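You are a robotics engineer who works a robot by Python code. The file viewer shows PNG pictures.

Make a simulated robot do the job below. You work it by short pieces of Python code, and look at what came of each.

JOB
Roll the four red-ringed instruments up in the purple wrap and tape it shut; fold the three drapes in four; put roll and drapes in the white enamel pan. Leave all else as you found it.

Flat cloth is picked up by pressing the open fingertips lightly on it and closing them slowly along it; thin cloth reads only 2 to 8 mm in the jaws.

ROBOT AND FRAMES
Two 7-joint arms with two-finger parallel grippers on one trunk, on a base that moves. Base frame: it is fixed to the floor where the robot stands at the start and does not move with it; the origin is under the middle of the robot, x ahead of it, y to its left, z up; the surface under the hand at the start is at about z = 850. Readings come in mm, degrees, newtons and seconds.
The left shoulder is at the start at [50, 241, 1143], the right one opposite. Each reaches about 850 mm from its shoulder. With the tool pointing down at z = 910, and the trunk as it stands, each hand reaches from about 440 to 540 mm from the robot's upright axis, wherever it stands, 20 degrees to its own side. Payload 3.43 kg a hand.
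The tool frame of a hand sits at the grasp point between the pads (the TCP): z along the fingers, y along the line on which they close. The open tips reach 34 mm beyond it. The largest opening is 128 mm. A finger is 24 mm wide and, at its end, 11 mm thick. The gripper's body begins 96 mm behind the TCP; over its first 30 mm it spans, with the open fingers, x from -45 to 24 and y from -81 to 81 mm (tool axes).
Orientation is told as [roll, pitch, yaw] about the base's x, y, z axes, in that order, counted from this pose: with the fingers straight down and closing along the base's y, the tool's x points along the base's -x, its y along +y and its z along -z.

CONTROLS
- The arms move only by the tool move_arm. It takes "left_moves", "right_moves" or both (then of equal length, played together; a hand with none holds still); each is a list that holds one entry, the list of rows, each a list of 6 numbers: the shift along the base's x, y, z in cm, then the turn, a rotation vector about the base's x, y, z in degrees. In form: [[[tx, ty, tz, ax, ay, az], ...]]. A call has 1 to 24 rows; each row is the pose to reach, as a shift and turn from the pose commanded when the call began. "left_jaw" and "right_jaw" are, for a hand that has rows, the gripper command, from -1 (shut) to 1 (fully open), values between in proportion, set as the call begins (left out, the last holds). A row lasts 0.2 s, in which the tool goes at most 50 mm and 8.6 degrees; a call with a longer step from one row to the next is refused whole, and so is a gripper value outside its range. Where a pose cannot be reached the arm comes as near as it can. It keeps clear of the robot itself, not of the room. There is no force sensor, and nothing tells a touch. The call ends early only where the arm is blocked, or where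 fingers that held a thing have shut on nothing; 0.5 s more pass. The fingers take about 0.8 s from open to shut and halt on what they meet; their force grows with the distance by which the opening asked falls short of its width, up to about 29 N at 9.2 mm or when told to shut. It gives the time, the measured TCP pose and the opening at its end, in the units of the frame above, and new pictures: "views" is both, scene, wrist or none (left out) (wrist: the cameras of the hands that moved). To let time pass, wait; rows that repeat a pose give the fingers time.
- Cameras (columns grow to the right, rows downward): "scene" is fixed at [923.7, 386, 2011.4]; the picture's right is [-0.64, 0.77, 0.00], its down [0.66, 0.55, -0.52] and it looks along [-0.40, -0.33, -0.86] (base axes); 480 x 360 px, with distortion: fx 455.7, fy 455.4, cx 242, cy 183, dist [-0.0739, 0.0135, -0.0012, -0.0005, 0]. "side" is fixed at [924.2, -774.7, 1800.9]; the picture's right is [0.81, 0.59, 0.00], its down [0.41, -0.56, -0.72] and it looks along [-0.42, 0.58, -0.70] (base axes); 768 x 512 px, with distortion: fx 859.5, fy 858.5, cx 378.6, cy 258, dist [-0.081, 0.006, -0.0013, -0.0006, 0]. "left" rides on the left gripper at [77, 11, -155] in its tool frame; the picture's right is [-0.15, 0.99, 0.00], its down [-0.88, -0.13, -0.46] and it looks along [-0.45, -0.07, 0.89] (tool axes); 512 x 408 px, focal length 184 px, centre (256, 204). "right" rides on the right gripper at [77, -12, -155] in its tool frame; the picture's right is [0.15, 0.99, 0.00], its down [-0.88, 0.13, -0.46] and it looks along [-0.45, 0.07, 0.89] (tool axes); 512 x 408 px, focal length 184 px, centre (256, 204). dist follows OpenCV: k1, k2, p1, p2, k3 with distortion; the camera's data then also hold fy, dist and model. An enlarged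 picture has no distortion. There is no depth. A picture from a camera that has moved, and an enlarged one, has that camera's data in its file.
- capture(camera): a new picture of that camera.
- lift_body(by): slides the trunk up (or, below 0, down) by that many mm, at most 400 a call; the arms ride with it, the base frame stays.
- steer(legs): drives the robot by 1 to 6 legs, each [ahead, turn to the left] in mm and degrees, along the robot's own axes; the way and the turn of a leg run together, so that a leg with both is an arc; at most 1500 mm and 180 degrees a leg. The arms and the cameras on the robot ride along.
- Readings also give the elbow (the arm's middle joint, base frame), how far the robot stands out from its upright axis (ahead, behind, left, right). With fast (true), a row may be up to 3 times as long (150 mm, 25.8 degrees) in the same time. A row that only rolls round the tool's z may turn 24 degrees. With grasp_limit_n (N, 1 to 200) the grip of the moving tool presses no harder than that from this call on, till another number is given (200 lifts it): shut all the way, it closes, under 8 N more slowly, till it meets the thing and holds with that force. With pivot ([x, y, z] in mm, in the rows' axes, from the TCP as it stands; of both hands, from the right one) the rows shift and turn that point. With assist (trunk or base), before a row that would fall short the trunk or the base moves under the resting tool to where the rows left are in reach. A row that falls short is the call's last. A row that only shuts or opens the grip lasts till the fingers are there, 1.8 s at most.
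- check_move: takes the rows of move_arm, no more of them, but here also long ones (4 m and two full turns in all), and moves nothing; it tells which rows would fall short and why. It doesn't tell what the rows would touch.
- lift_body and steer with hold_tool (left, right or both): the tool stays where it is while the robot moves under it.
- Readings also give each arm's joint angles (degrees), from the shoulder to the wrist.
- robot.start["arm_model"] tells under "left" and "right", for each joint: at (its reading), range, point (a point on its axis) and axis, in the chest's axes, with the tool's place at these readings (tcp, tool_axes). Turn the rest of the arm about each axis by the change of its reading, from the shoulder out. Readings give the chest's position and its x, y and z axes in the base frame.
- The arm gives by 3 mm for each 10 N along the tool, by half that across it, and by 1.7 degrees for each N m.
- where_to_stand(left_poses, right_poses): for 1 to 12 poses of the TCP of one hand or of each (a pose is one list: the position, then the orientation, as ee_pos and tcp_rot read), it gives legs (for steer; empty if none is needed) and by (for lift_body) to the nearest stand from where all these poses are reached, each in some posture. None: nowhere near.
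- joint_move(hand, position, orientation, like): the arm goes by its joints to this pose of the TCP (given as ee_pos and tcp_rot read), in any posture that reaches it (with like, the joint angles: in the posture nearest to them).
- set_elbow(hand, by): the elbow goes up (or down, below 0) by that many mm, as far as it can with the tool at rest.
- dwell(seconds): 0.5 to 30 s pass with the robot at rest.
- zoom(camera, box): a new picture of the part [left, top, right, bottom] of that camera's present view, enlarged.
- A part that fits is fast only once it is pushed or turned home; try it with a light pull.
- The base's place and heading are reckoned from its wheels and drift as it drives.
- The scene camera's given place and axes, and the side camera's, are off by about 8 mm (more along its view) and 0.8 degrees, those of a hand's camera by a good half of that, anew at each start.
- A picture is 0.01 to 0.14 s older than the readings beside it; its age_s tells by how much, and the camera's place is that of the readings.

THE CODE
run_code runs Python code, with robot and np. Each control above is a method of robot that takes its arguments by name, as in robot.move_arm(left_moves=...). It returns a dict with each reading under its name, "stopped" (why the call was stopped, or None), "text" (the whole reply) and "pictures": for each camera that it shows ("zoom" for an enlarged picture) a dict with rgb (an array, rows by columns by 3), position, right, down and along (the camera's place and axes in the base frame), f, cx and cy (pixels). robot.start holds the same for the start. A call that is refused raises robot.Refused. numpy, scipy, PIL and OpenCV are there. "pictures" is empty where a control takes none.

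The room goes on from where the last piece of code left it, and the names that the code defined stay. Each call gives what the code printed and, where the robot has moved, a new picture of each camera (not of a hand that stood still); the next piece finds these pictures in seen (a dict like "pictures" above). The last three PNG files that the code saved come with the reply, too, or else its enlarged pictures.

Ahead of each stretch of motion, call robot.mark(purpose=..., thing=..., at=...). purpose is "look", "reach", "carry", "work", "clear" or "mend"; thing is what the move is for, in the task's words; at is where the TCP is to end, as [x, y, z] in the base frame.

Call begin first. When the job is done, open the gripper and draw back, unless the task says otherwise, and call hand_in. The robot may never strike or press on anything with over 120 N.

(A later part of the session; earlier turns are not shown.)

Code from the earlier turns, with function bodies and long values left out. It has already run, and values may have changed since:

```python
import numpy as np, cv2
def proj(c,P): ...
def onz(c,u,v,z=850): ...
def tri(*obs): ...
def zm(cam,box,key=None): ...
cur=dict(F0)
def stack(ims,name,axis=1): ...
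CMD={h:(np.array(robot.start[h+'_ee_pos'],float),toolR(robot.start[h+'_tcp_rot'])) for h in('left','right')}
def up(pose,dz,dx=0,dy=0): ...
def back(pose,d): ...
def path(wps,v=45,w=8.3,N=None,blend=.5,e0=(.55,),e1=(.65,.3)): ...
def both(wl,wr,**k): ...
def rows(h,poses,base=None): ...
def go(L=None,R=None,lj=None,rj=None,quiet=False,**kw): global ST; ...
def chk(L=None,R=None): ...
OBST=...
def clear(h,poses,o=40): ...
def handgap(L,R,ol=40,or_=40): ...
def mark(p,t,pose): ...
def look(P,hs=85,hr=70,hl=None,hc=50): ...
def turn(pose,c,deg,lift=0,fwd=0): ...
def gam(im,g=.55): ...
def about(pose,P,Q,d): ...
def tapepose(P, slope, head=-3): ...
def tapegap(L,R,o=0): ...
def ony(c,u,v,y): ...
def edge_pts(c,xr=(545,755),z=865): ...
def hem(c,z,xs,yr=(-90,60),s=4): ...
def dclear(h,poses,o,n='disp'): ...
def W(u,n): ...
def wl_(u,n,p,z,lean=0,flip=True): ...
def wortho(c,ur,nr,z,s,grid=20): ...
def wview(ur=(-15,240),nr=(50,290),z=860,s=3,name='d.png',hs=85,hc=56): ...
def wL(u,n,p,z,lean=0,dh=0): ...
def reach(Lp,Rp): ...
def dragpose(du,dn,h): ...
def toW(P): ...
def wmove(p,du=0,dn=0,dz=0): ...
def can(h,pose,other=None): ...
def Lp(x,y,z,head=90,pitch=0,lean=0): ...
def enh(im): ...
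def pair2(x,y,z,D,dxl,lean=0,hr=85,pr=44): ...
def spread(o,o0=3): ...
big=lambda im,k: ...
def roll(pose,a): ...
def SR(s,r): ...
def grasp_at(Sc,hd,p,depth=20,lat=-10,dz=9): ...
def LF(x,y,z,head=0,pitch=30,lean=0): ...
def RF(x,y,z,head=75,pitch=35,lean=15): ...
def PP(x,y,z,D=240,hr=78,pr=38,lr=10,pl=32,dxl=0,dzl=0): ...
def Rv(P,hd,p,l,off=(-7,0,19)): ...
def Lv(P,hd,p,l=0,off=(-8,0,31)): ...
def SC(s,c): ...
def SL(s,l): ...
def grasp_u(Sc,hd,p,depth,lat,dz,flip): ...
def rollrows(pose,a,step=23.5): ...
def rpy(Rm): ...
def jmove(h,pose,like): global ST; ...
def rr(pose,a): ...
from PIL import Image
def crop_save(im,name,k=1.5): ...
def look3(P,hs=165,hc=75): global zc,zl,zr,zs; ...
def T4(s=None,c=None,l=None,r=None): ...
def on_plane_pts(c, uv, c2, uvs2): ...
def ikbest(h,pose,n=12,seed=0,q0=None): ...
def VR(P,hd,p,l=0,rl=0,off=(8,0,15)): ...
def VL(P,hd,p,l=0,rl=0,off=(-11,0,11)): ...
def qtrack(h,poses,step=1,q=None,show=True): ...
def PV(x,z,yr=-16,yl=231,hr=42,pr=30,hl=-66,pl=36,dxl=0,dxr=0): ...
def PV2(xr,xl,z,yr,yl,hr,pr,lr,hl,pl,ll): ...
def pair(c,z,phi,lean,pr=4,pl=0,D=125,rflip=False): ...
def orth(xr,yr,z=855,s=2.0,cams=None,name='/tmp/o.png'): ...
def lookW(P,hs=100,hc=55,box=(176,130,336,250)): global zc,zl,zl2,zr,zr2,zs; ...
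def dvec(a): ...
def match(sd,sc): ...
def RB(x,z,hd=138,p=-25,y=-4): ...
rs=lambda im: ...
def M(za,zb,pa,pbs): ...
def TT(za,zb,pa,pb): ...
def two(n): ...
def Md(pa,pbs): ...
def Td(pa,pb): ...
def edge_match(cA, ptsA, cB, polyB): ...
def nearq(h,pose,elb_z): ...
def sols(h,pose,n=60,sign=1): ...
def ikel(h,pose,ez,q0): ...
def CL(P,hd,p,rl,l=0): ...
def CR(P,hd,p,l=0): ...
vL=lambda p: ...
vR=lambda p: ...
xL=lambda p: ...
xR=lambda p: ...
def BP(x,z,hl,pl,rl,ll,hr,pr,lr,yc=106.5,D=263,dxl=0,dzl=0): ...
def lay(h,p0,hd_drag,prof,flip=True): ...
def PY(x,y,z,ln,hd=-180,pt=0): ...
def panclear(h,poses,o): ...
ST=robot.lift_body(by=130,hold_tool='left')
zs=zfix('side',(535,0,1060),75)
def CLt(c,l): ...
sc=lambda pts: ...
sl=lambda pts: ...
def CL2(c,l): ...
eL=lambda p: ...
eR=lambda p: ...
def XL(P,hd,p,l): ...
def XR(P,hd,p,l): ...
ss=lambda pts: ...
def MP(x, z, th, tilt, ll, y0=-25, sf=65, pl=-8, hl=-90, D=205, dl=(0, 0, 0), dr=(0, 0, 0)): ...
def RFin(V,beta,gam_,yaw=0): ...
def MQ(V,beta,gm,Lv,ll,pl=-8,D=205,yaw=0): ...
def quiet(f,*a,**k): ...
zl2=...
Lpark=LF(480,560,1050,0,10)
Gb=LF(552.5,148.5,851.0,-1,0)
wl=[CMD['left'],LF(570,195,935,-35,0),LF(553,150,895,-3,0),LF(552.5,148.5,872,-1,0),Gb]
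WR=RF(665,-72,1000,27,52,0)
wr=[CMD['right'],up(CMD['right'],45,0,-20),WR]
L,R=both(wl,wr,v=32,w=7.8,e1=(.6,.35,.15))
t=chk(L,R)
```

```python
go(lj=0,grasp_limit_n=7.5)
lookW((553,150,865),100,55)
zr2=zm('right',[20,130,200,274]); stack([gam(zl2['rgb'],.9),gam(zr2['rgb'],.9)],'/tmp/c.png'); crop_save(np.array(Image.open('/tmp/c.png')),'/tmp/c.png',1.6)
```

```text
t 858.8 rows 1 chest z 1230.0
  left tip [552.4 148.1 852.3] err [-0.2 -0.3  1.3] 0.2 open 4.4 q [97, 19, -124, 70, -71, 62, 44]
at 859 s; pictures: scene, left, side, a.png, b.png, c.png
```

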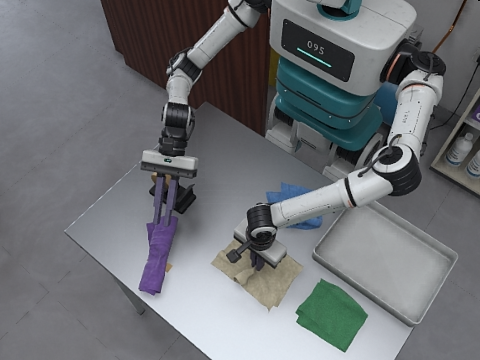

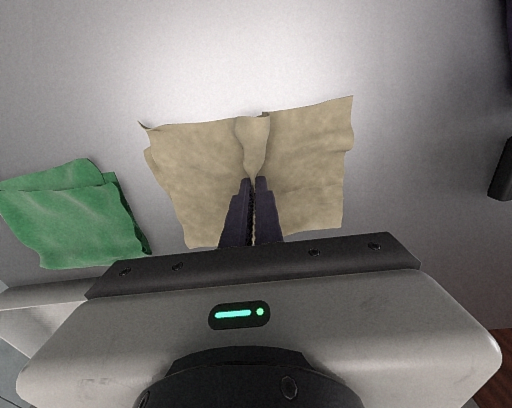

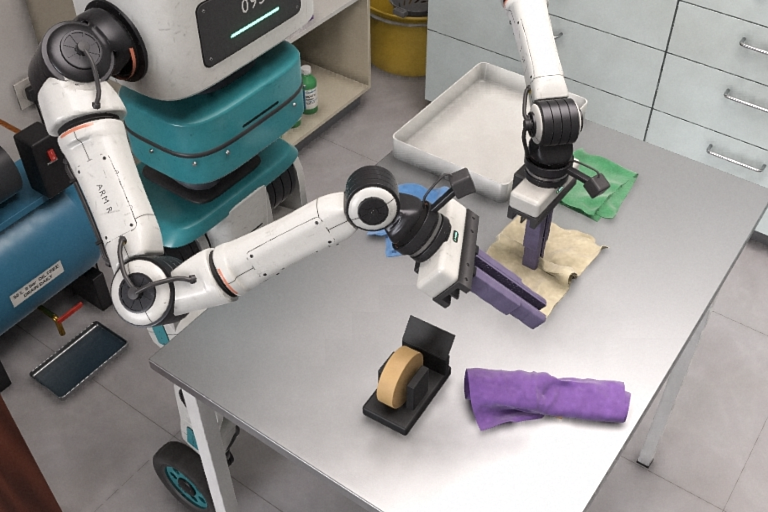

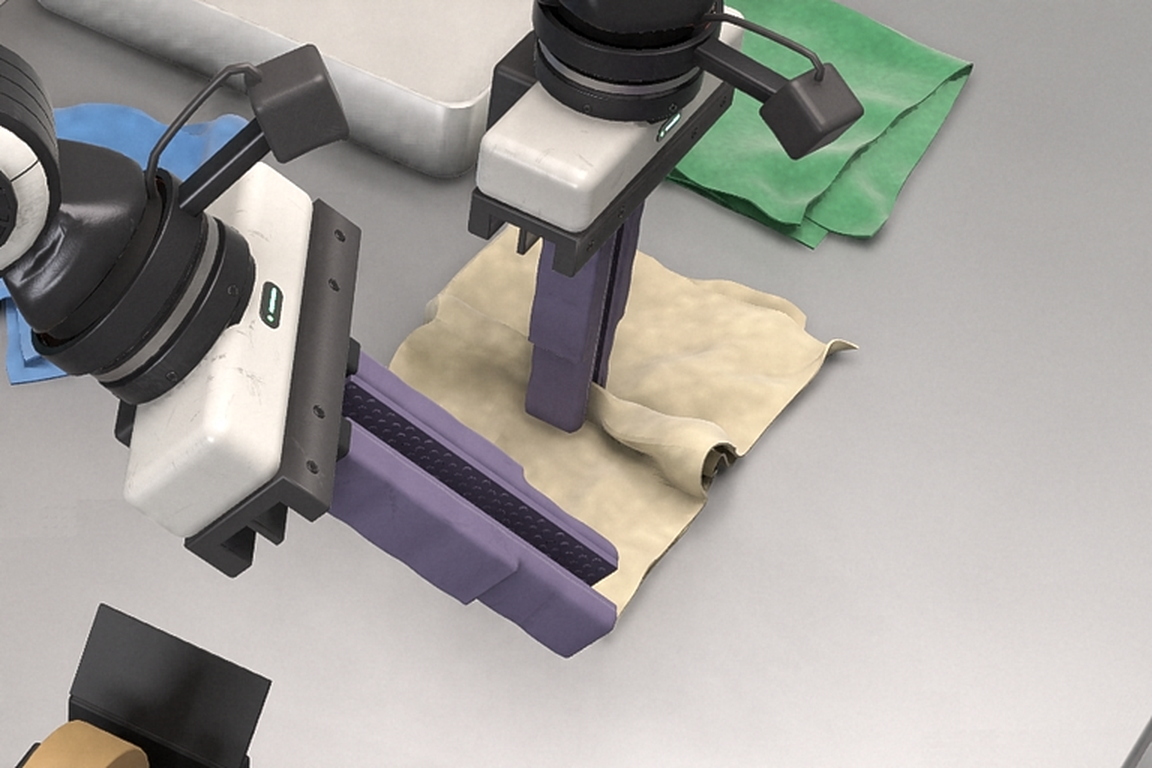

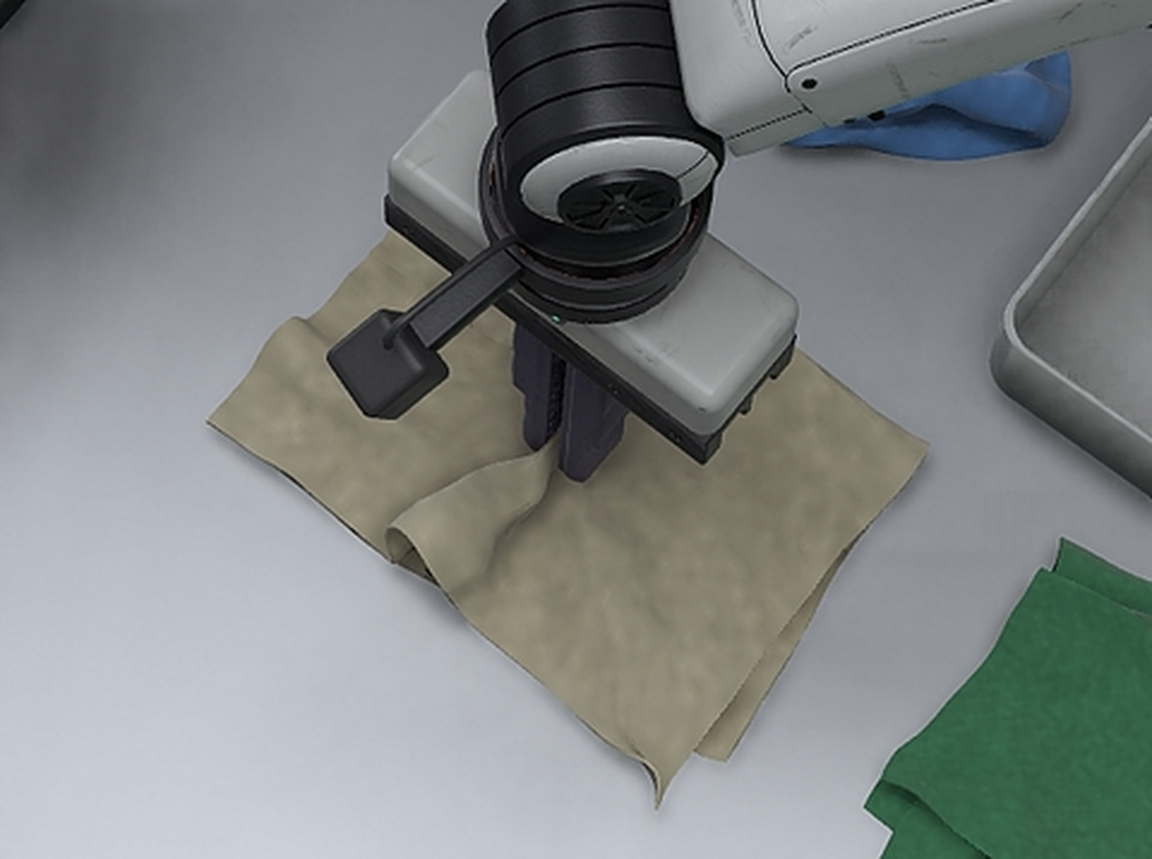

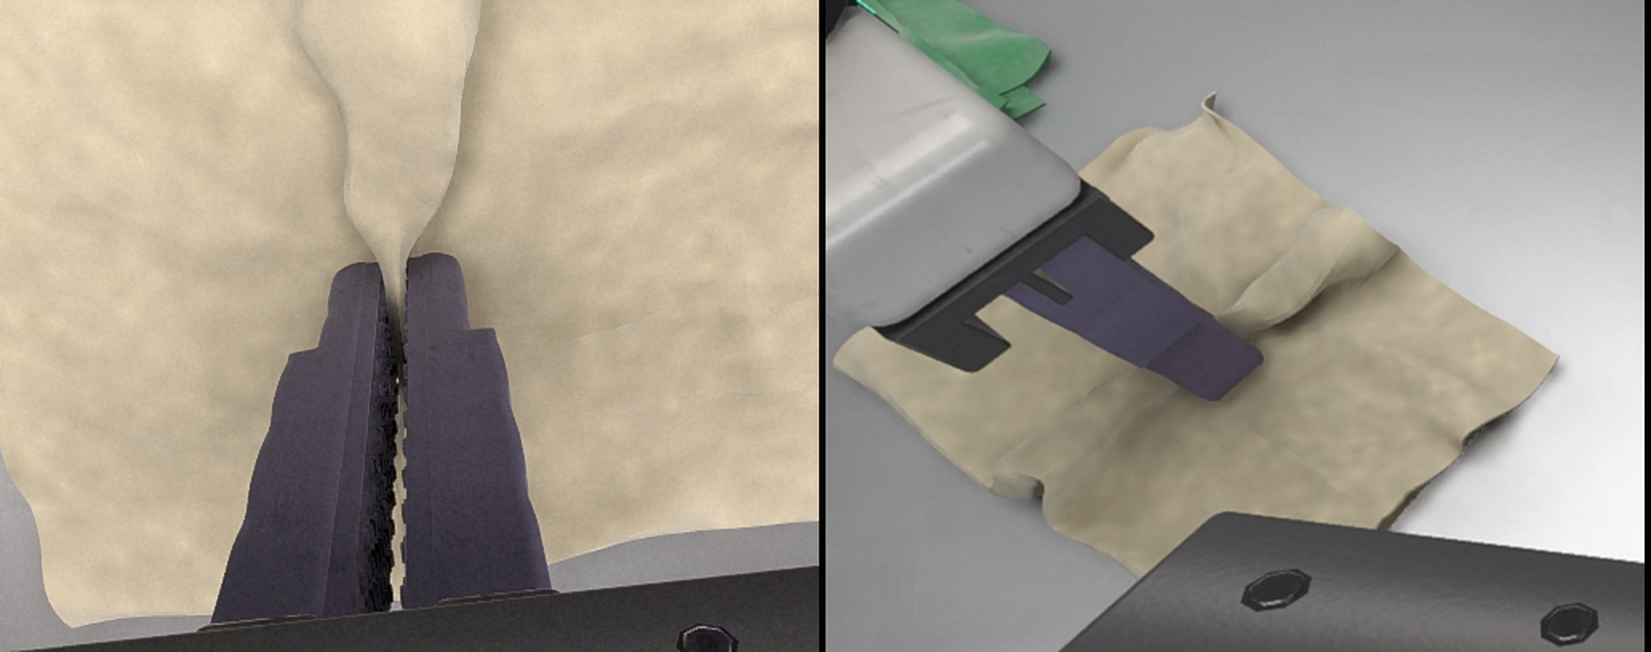

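```python
T=LF(535,160,1005,-1,0)
L=path([CMD['left'],LF(552.5,148.5,900,-1,0),LF(548,151,965,-1,0),T],v=24,e0=(.4,.75),e1=(.7,.45,.2))
t=chk(L)
if 'every row' in t:
    mark('work','beige drape',T)
    go(L,lj=0,grasp_limit_n=15); robot.dwell(seconds=.6)
    lookW((535,160,945),90,55)
    u,v=proj(cur['right'],(535,160,945))[0]
    zr2=zm('right',[max(0,u-80),max(0,v-64),max(0,u-80)+160,max(0,v-64)+128]); zl2=zm('left',[156,110,356,270]); stack([gam(zl2['rgb'],.7),gam(zr2['rgb'],.7)],'/tmp/c.png'); crop_save(np.array(Image.open('/tmp/c.png')),'/tmp/c.png',1.6)
```

```text
chk 10 every row is in reach
t 861.3 rows 10 chest z 1230.0
  left tip [ 534.9  159.8 1005.4] err [-0.2 -0.1  0.4] 0.2 open 4.1 q [113, 26, -119, 80, -66, 77, 45]
at 862 s; pictures: scene, left, side, a.png, b.png, c.png
```

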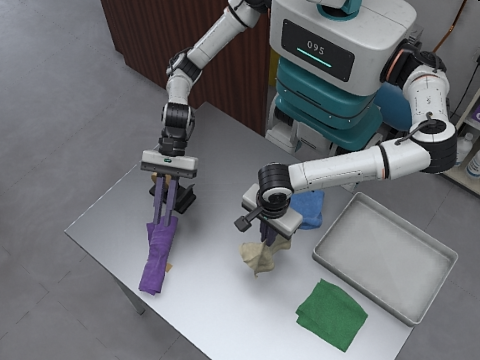

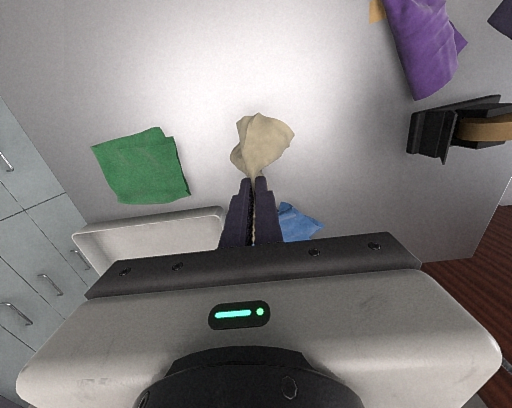

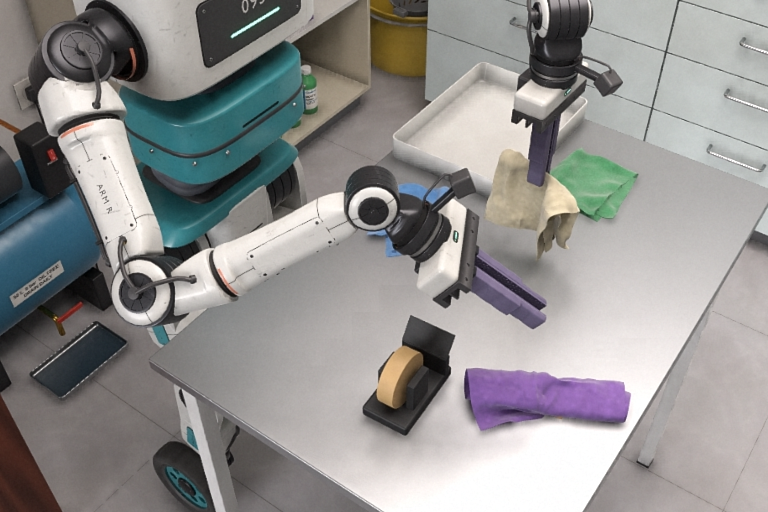

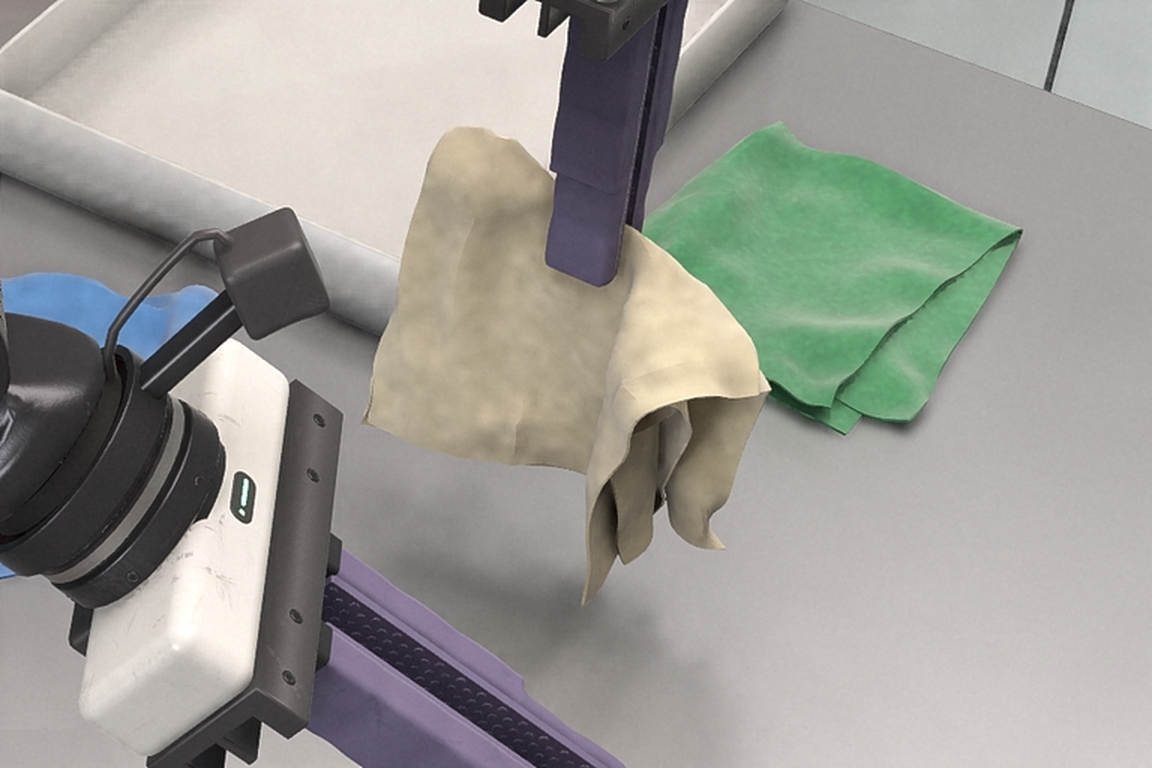

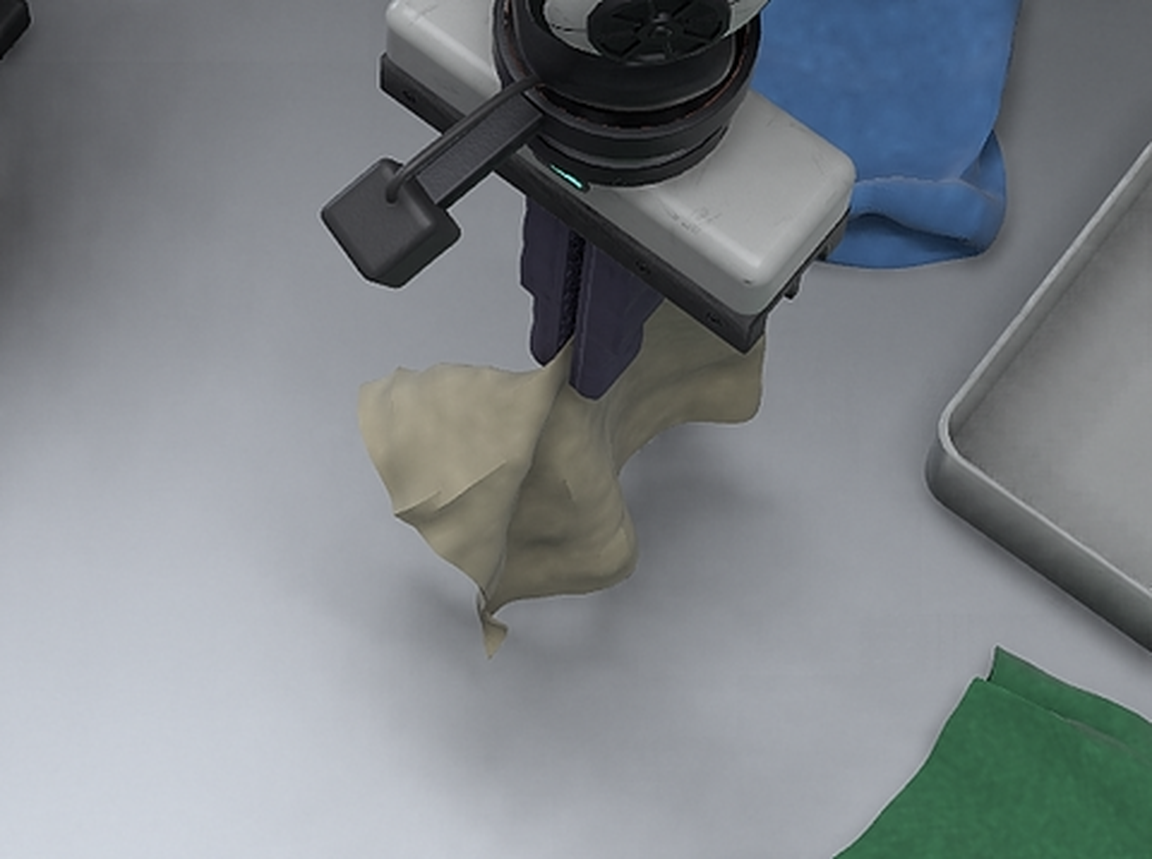

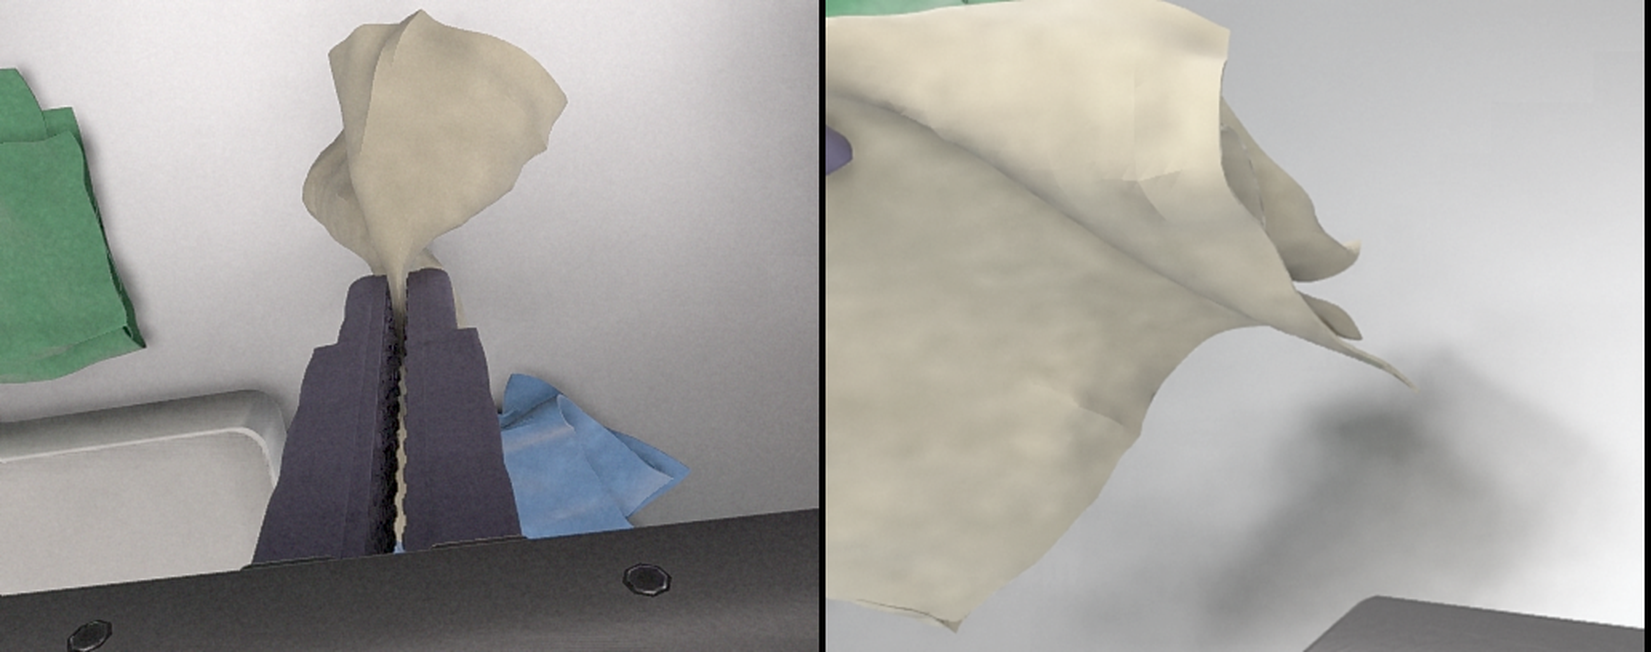

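```python
print('low',tri((zs,583/1.5,605/1.5),(zr2,(1415-826)/1.6,388/1.6))); print('foldside',tri((zs,362/1.5,422/1.5),(zr2,(958-826)/1.6,630/1.6)))
X=301
wps=[CMD['left'],LF(440,200,1040,0,8,0),LF(330,228,1036,0,12,2),LF(X,252,1000,0,12,8),LF(X,300,958,0,10,18),LF(X,365,925,0,6,28),LF(X,435,893,0,2,30),LF(X,494,867,0,0,25)]
L=path(wps,v=28,w=6,e0=(.4,.75),e1=(.7,.45,.2))
t=chk(L); qtrack('left',L,4); panclear('left',L,5); panclear('left',L[-1:],18)
l=L[-1]; Lw=path([l,back(l,45),up(back(l,75),40)],v=24); chk(L+Lw); panclear('left',Lw,18)
```

```text
low (array([572.2, 113.9, 895.3]), array([1.7, 1.7]))
foldside (array([471.2, 125.8, 921.6]), array([1.6, 1.6]))
chk 23 left hand would fall short: row 10, 11, 12 (row 10: joint 4 at its end (1 is at the shoulder); short by 12.0 mm and 1.0 degrees; another posture of the arm reaches the last pose; with assist the robot looks for a place from which the rows are in reach)
   [115, 28, -119, 84, -66, 76, 47] 0.0 0.0 [311.0, 369.0, 1339.0]
   [128, 45, -122, 115, -74, 73, 62] 0.0 0.0 [240.0, 446.0, 1364.0]
   [140, 63, -126, 141, -80, 75, 72] 1.0 0.3 [158.0, 511.0, 1339.0]
   [149, 108, -143, 141, -91, 86, 42] 1.1 0.4 [19.0, 539.0, 1147.0]
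   [145, 120, -140, 115, -84, 93, 9] 0.0 0.0 [-19.0, 517.0, 1103.0]
   [138, 108, -144, 93, -77, 87, -10] 0.0 0.0 [6.0, 540.0, 1157.0]
   [134, 105, -144, 90, -76, 84, -12] 0.1 0.0 [13.0, 544.0, 1171.0]
pan walls {'fing': (21.1, 22), 'body': (62.4, 19), 'cam': (114.6, 22), 'wrist': (122.1, 21)} lowest finger z 861.3
pan walls {'fing': (14.6, 0), 'body': (67.9, 0), 'cam': (114.6, 0), 'wrist': (122.2, 0)} lowest finger z 858.5
chk 30 left hand would fall short: row 8, 9, 10 (row 8: joint 4 at its end (1 is at the shoulder); short by 12.0 mm and 1.0 degrees; another posture of the arm reaches the last pose; with assist the robot looks for a place from which the rows are in reach)
pan walls {'fing': (14.9, 0), 'body': (79.2, 0), 'cam': (125.2, 0), 'wrist': (133.4, 0)} lowest finger z 868.8
at 862 s; pictures: scene, side
```

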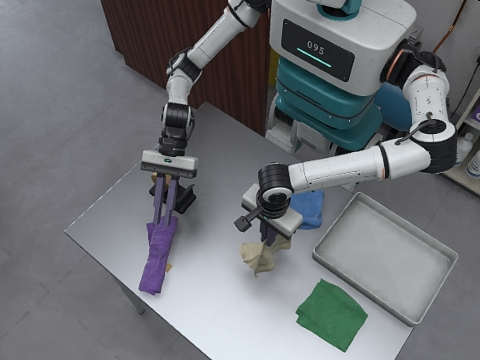

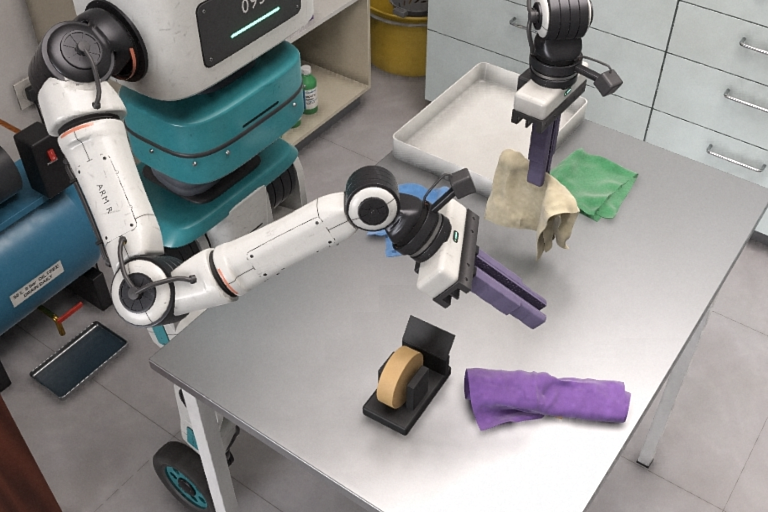

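```python
print('shelf foot',onz(cur['side'],358,125,0).round(),onz(cur['side'],315,160,0).round(),'cabinet foot',onz(cur['side'],428,100,0).round(),onz(cur['side'],760,236,0).round())
print('scene shelf',onz(cur['scene'],431,167,80).round(),onz(cur['scene'],470,112,480).round())
wps=[CMD['left'],LF(440,215,1018,0,6,0),LF(340,270,1008,0,6,4),LF(306,325,968,0,6,14),LF(X,380,928,0,4,25),LF(X,438,893,0,2,29),LF(X,496,867,0,0,25)]
L=path(wps,v=28,w=6,e0=(.4,.75),e1=(.7,.45,.2))
t=chk(L); qtrack('left',L,3); panclear('left',L,5)
```

```text
shelf foot [-633. 1243.    0.] [-630.  993.    0.] cabinet foot [-517. 1523.    0.] [ 746. 1506.   -0.]
scene shelf [-664.  360.   80.] [-714.  373.  480.]
chk 21 every row is in reach
   [114, 28, -119, 84, -66, 76, 47] 0.0 0.0 [311.0, 370.0, 1337.0]
   [123, 41, -122, 107, -72, 73, 56] 0.0 0.0 [261.0, 433.0, 1353.0]
   [130, 58, -126, 125, -78, 74, 60] 0.0 0.0 [195.0, 494.0, 1336.0]
   [136, 82, -131, 136, -83, 80, 52] 0.0 0.0 [99.0, 546.0, 1261.0]
   [135, 108, -132, 129, -84, 86, 27] 0.0 0.0 [3.0, 541.0, 1163.0]
   [134, 112, -136, 109, -78, 87, 4] 0.0 0.0 [-13.0, 534.0, 1148.0]
   [136, 107, -143, 93, -76, 86, -10] 0.0 0.0 [6.0, 541.0, 1162.0]
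   [134, 105, -144, 90, -75, 84, -13] 0.1 0.0 [14.0, 544.0, 1171.0]
pan walls {'fing': (19.3, 20), 'body': (64.3, 17), 'cam': (114.8, 20), 'wrist': (122.8, 19)} lowest finger z 861.3
at 862 s; pictures: scene, side
```

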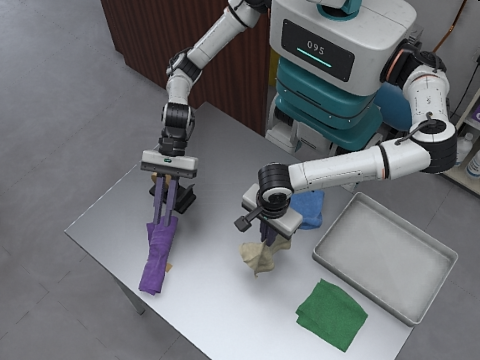

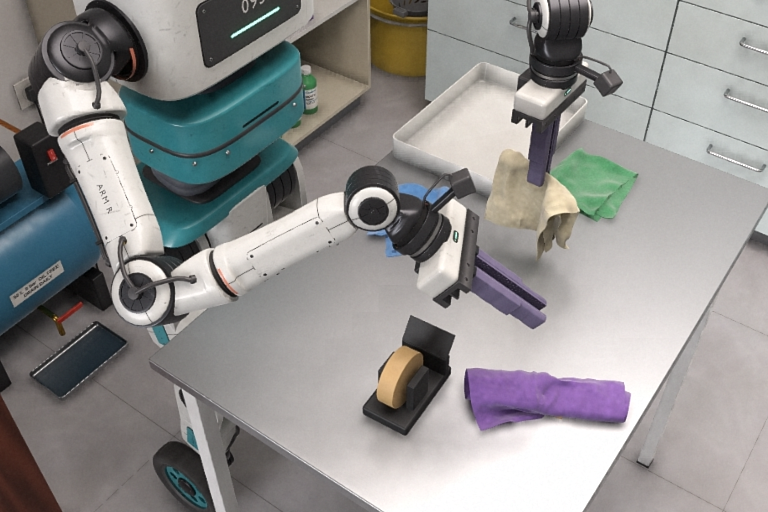

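```python
mark('carry','beige drape',L[-1])
go(L)
look3((310,440,870),110,65)
zl2=zm('left',[130,90,380,290]); crop_save(gam(zl2['rgb'],.9),'/tmp/c.png',2)
```

```text
t 867.0 rows 21 chest z 1229.8
  left tip [300.1 496.2 867.2] err [-1.   0.3  0.2] 0.4 open 4.1 q [106, 99, -125, 90, -67, 76, -16]
at 867 s; pictures: scene, left, side, a.png, b.png, c.png
```

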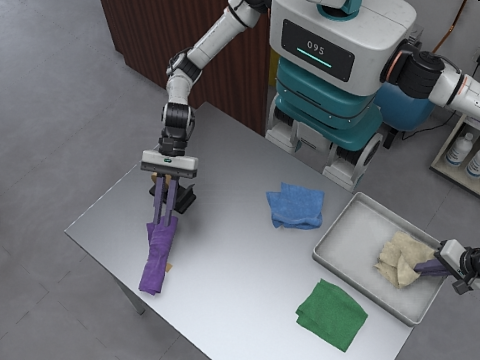

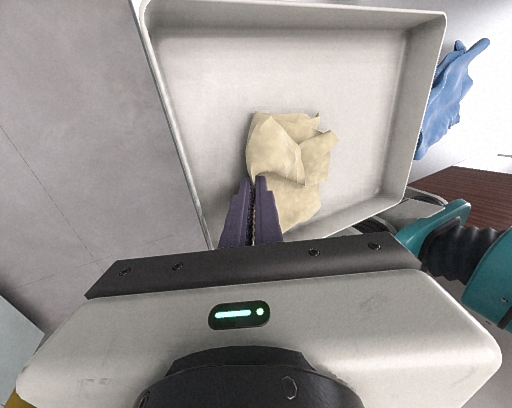

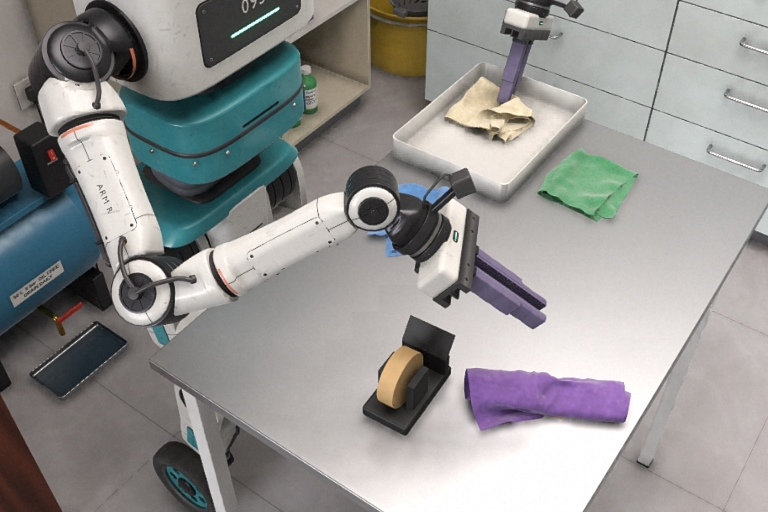

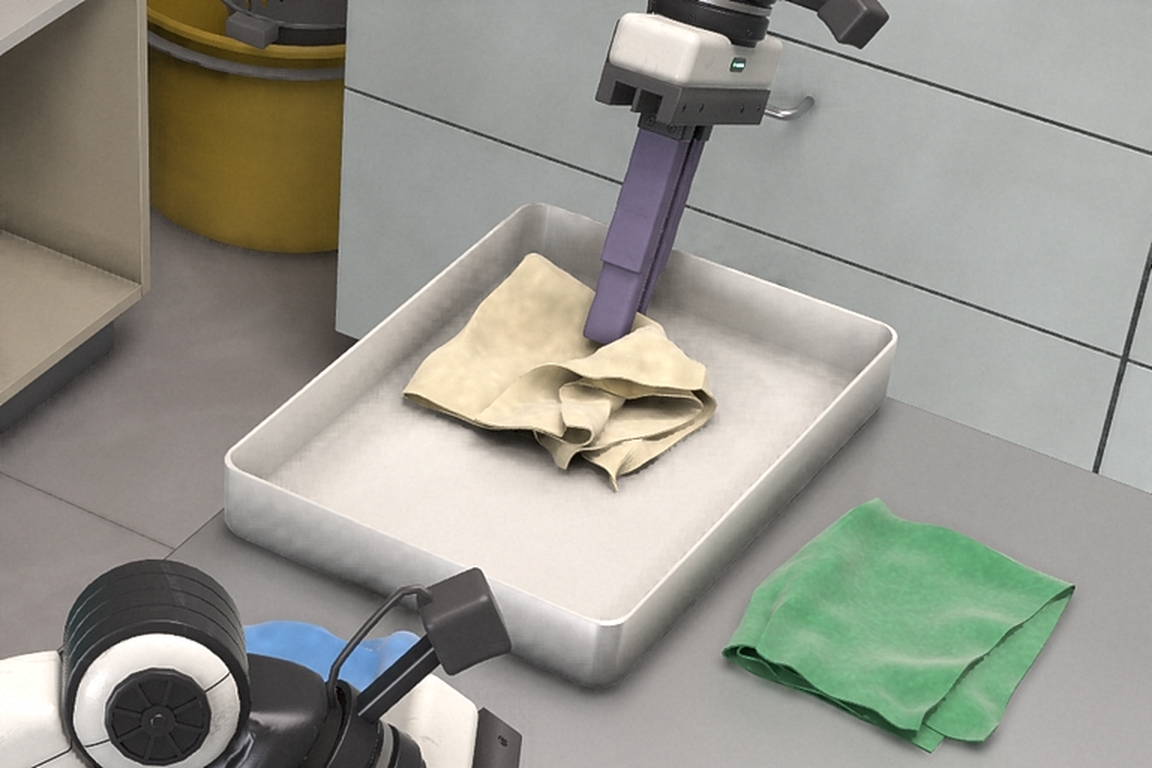

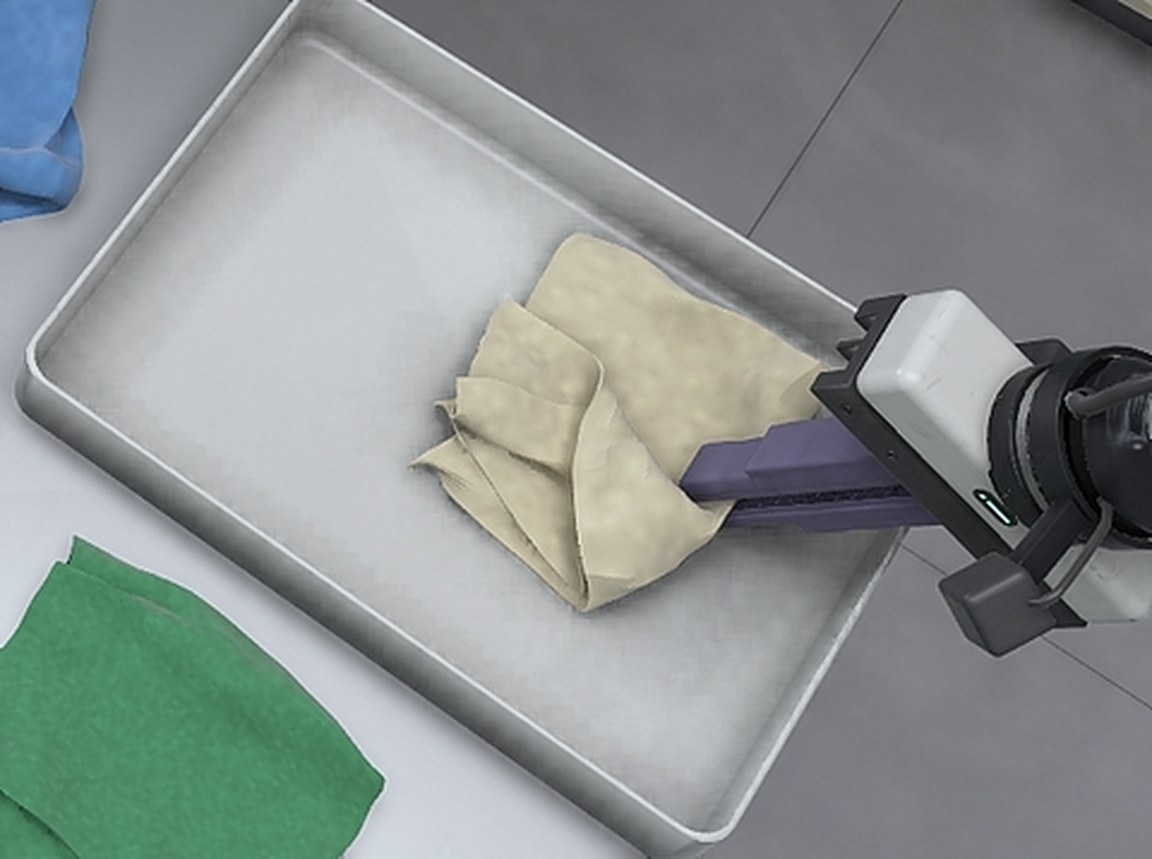

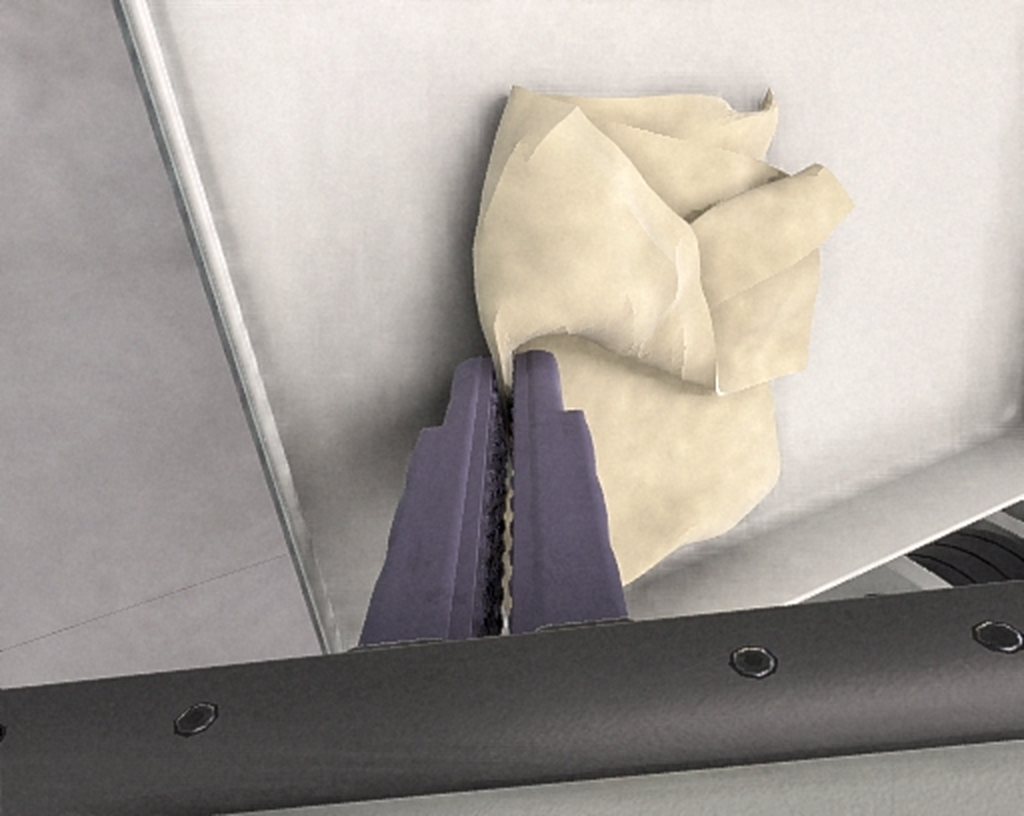

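```python
for pt in (-30,-36):
    wps=[CMD['left'],LF(305,470,915,0,-5,18),LF(335,425,975,0,pt*.65,6),LF(375,370,1010,0,pt,0)]
    L=path(wps,v=28,w=6,e0=(.4,.75),e1=(.7,.45,.2))
    t=chk(L); qtrack('left',L,4); panclear('left',L,5)
```

```text
chk 11 every row is in reach
   [106, 99, -123, 92, -69, 78, -12] 0.0 0.0 [23.0, 550.0, 1210.0]
   [109, 86, -114, 101, -76, 95, 14] 0.0 0.0 [93.0, 549.0, 1235.0]
   [108, 60, -114, 88, -67, 107, 27] 0.0 0.0 [216.0, 500.0, 1276.0]
   [108, 55, -114, 85, -65, 109, 28] 0.1 0.0 [235.0, 486.0, 1280.0]
pan walls {'fing': (28.4, 0), 'body': (75.4, 0), 'cam': (123.3, 0), 'wrist': (130.8, 0)} lowest finger z 870.1
chk 11 every row is in reach
   [106, 99, -123, 92, -69, 78, -12] 0.0 0.0 [23.0, 550.0, 1210.0]
   [109, 84, -115, 98, -75, 96, 13] 0.0 0.0 [102.0, 547.0, 1238.0]
   [107, 56, -115, 82, -65, 110, 24] 0.0 0.0 [234.0, 487.0, 1275.0]
   [107, 50, -117, 78, -62, 112, 25] 0.1 0.0 [255.0, 469.0, 1281.0]
pan walls {'fing': (28.7, 0), 'body': (75.7, 0), 'cam': (123.6, 0), 'wrist': (131.1, 0)} lowest finger z 870.4
at 867 s; pictures: scene, side
```

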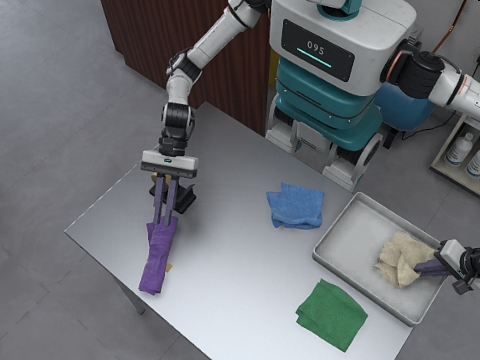

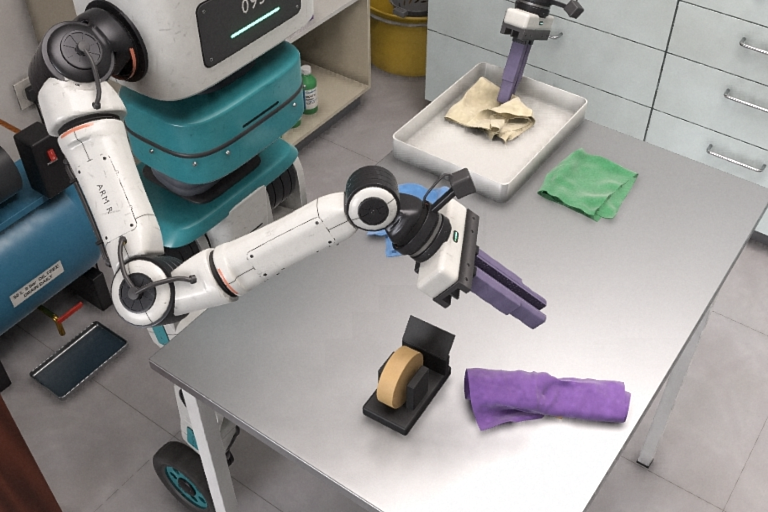

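```python
pt=-34
wps=[CMD['left'],LF(305,470,915,0,-5,18),LF(335,425,975,0,pt*.65,6),LF(375,372,1008,0,pt,0)]
L=path(wps,v=28,w=6,e0=(.4,.75),e1=(.7,.45,.2))
mark('mend','beige drape',L[-1])
go(L); robot.dwell(seconds=.6)
look3((350,370,950),90,60)
zl2=zm('left',[150,100,360,268]); crop_save(gam(zl2['rgb'],.9),'/tmp/c.png',2)
```

```text
t 869.5 rows 11 chest z 1229.3
  left tip [ 375.1  371.9 1008. ] err [-0.  -0.1  0.1] 0.2 open 4.1 q [106, 52, -115, 80, -64, 111, 26]
at 871 s; pictures: scene, left, side, a.png, b.png, c.png
```

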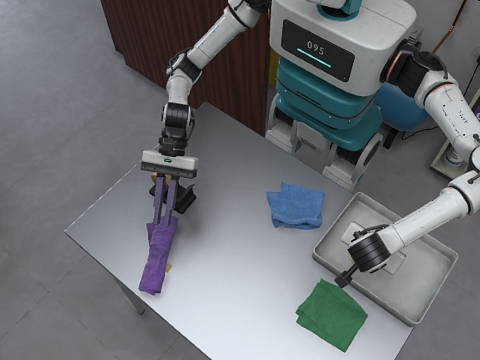

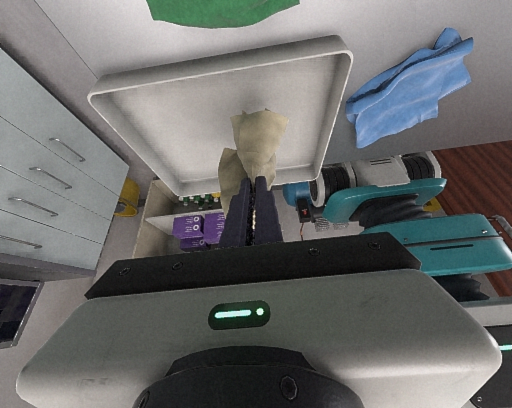

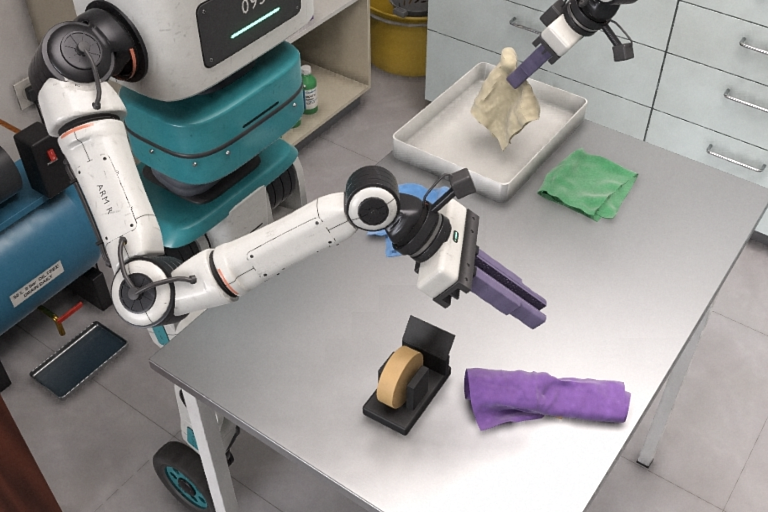

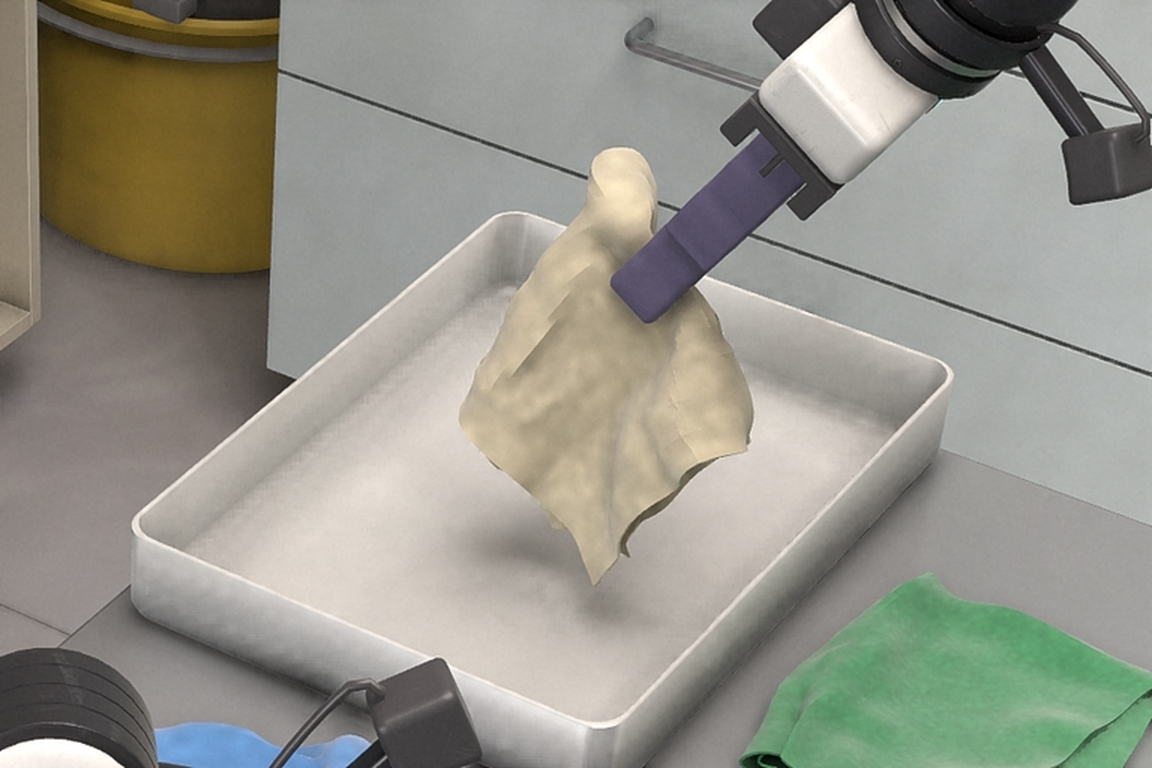

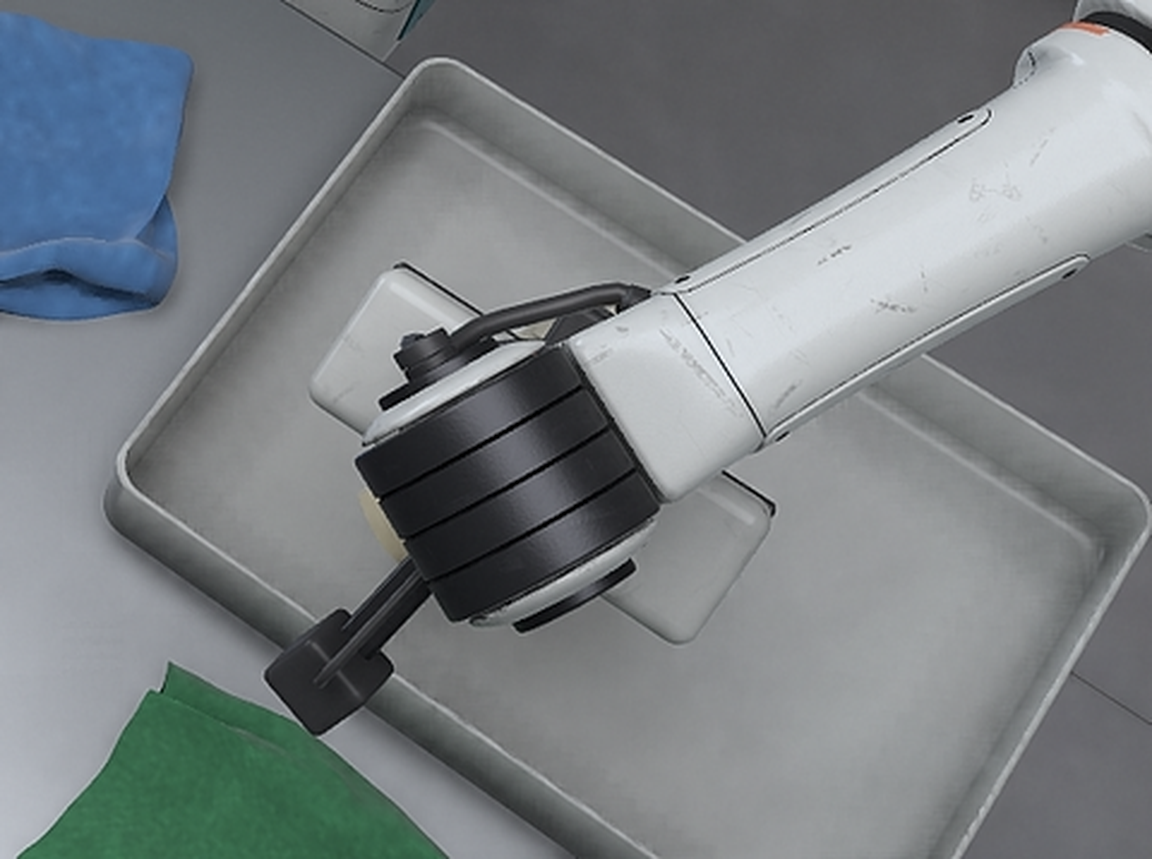

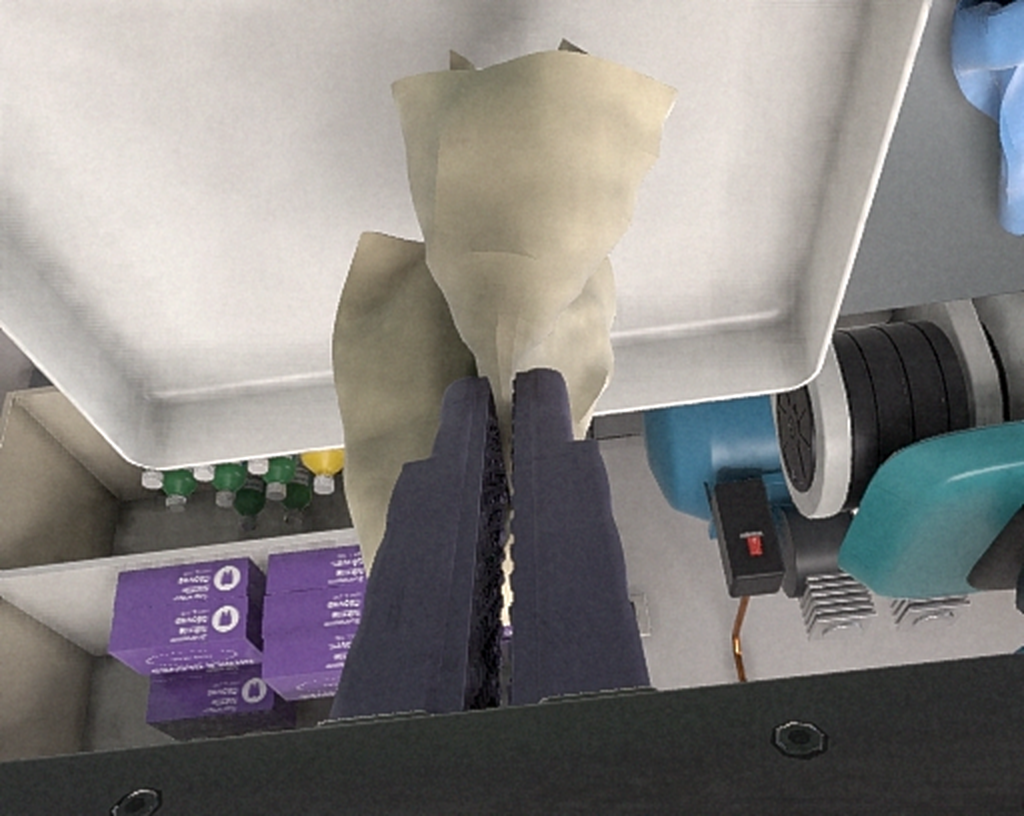

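```python
L=path([CMD['left'],LF(362,345,1000,0,-17,0)],v=14,w=4,e0=(.4,.75),e1=(.7,.45,.2))
t=chk(L)
if 'every row' in t:
    go(L); robot.dwell(seconds=.6)
    look3((345,345,945),90,60)
    zl2=zm('left',[150,100,360,268]); crop_save(gam(zl2['rgb'],.9),'/tmp/c.png',2)
    u,v=proj(cur['right'],(345,345,945))[0]; print(u,v)
```

```text
chk 7 every row is in reach
t 872.9 rows 7 chest z 1229.3
  left tip [ 361.7  345.1 1000.4] err [-0.3  0.1  0.4] 0.0 open 4.1 q [112, 65, -112, 104, -71, 99, 38]
-291.68677840977523 230.13551273285967
at 874 s; pictures: scene, left, side, a.png, b.png, c.png
```

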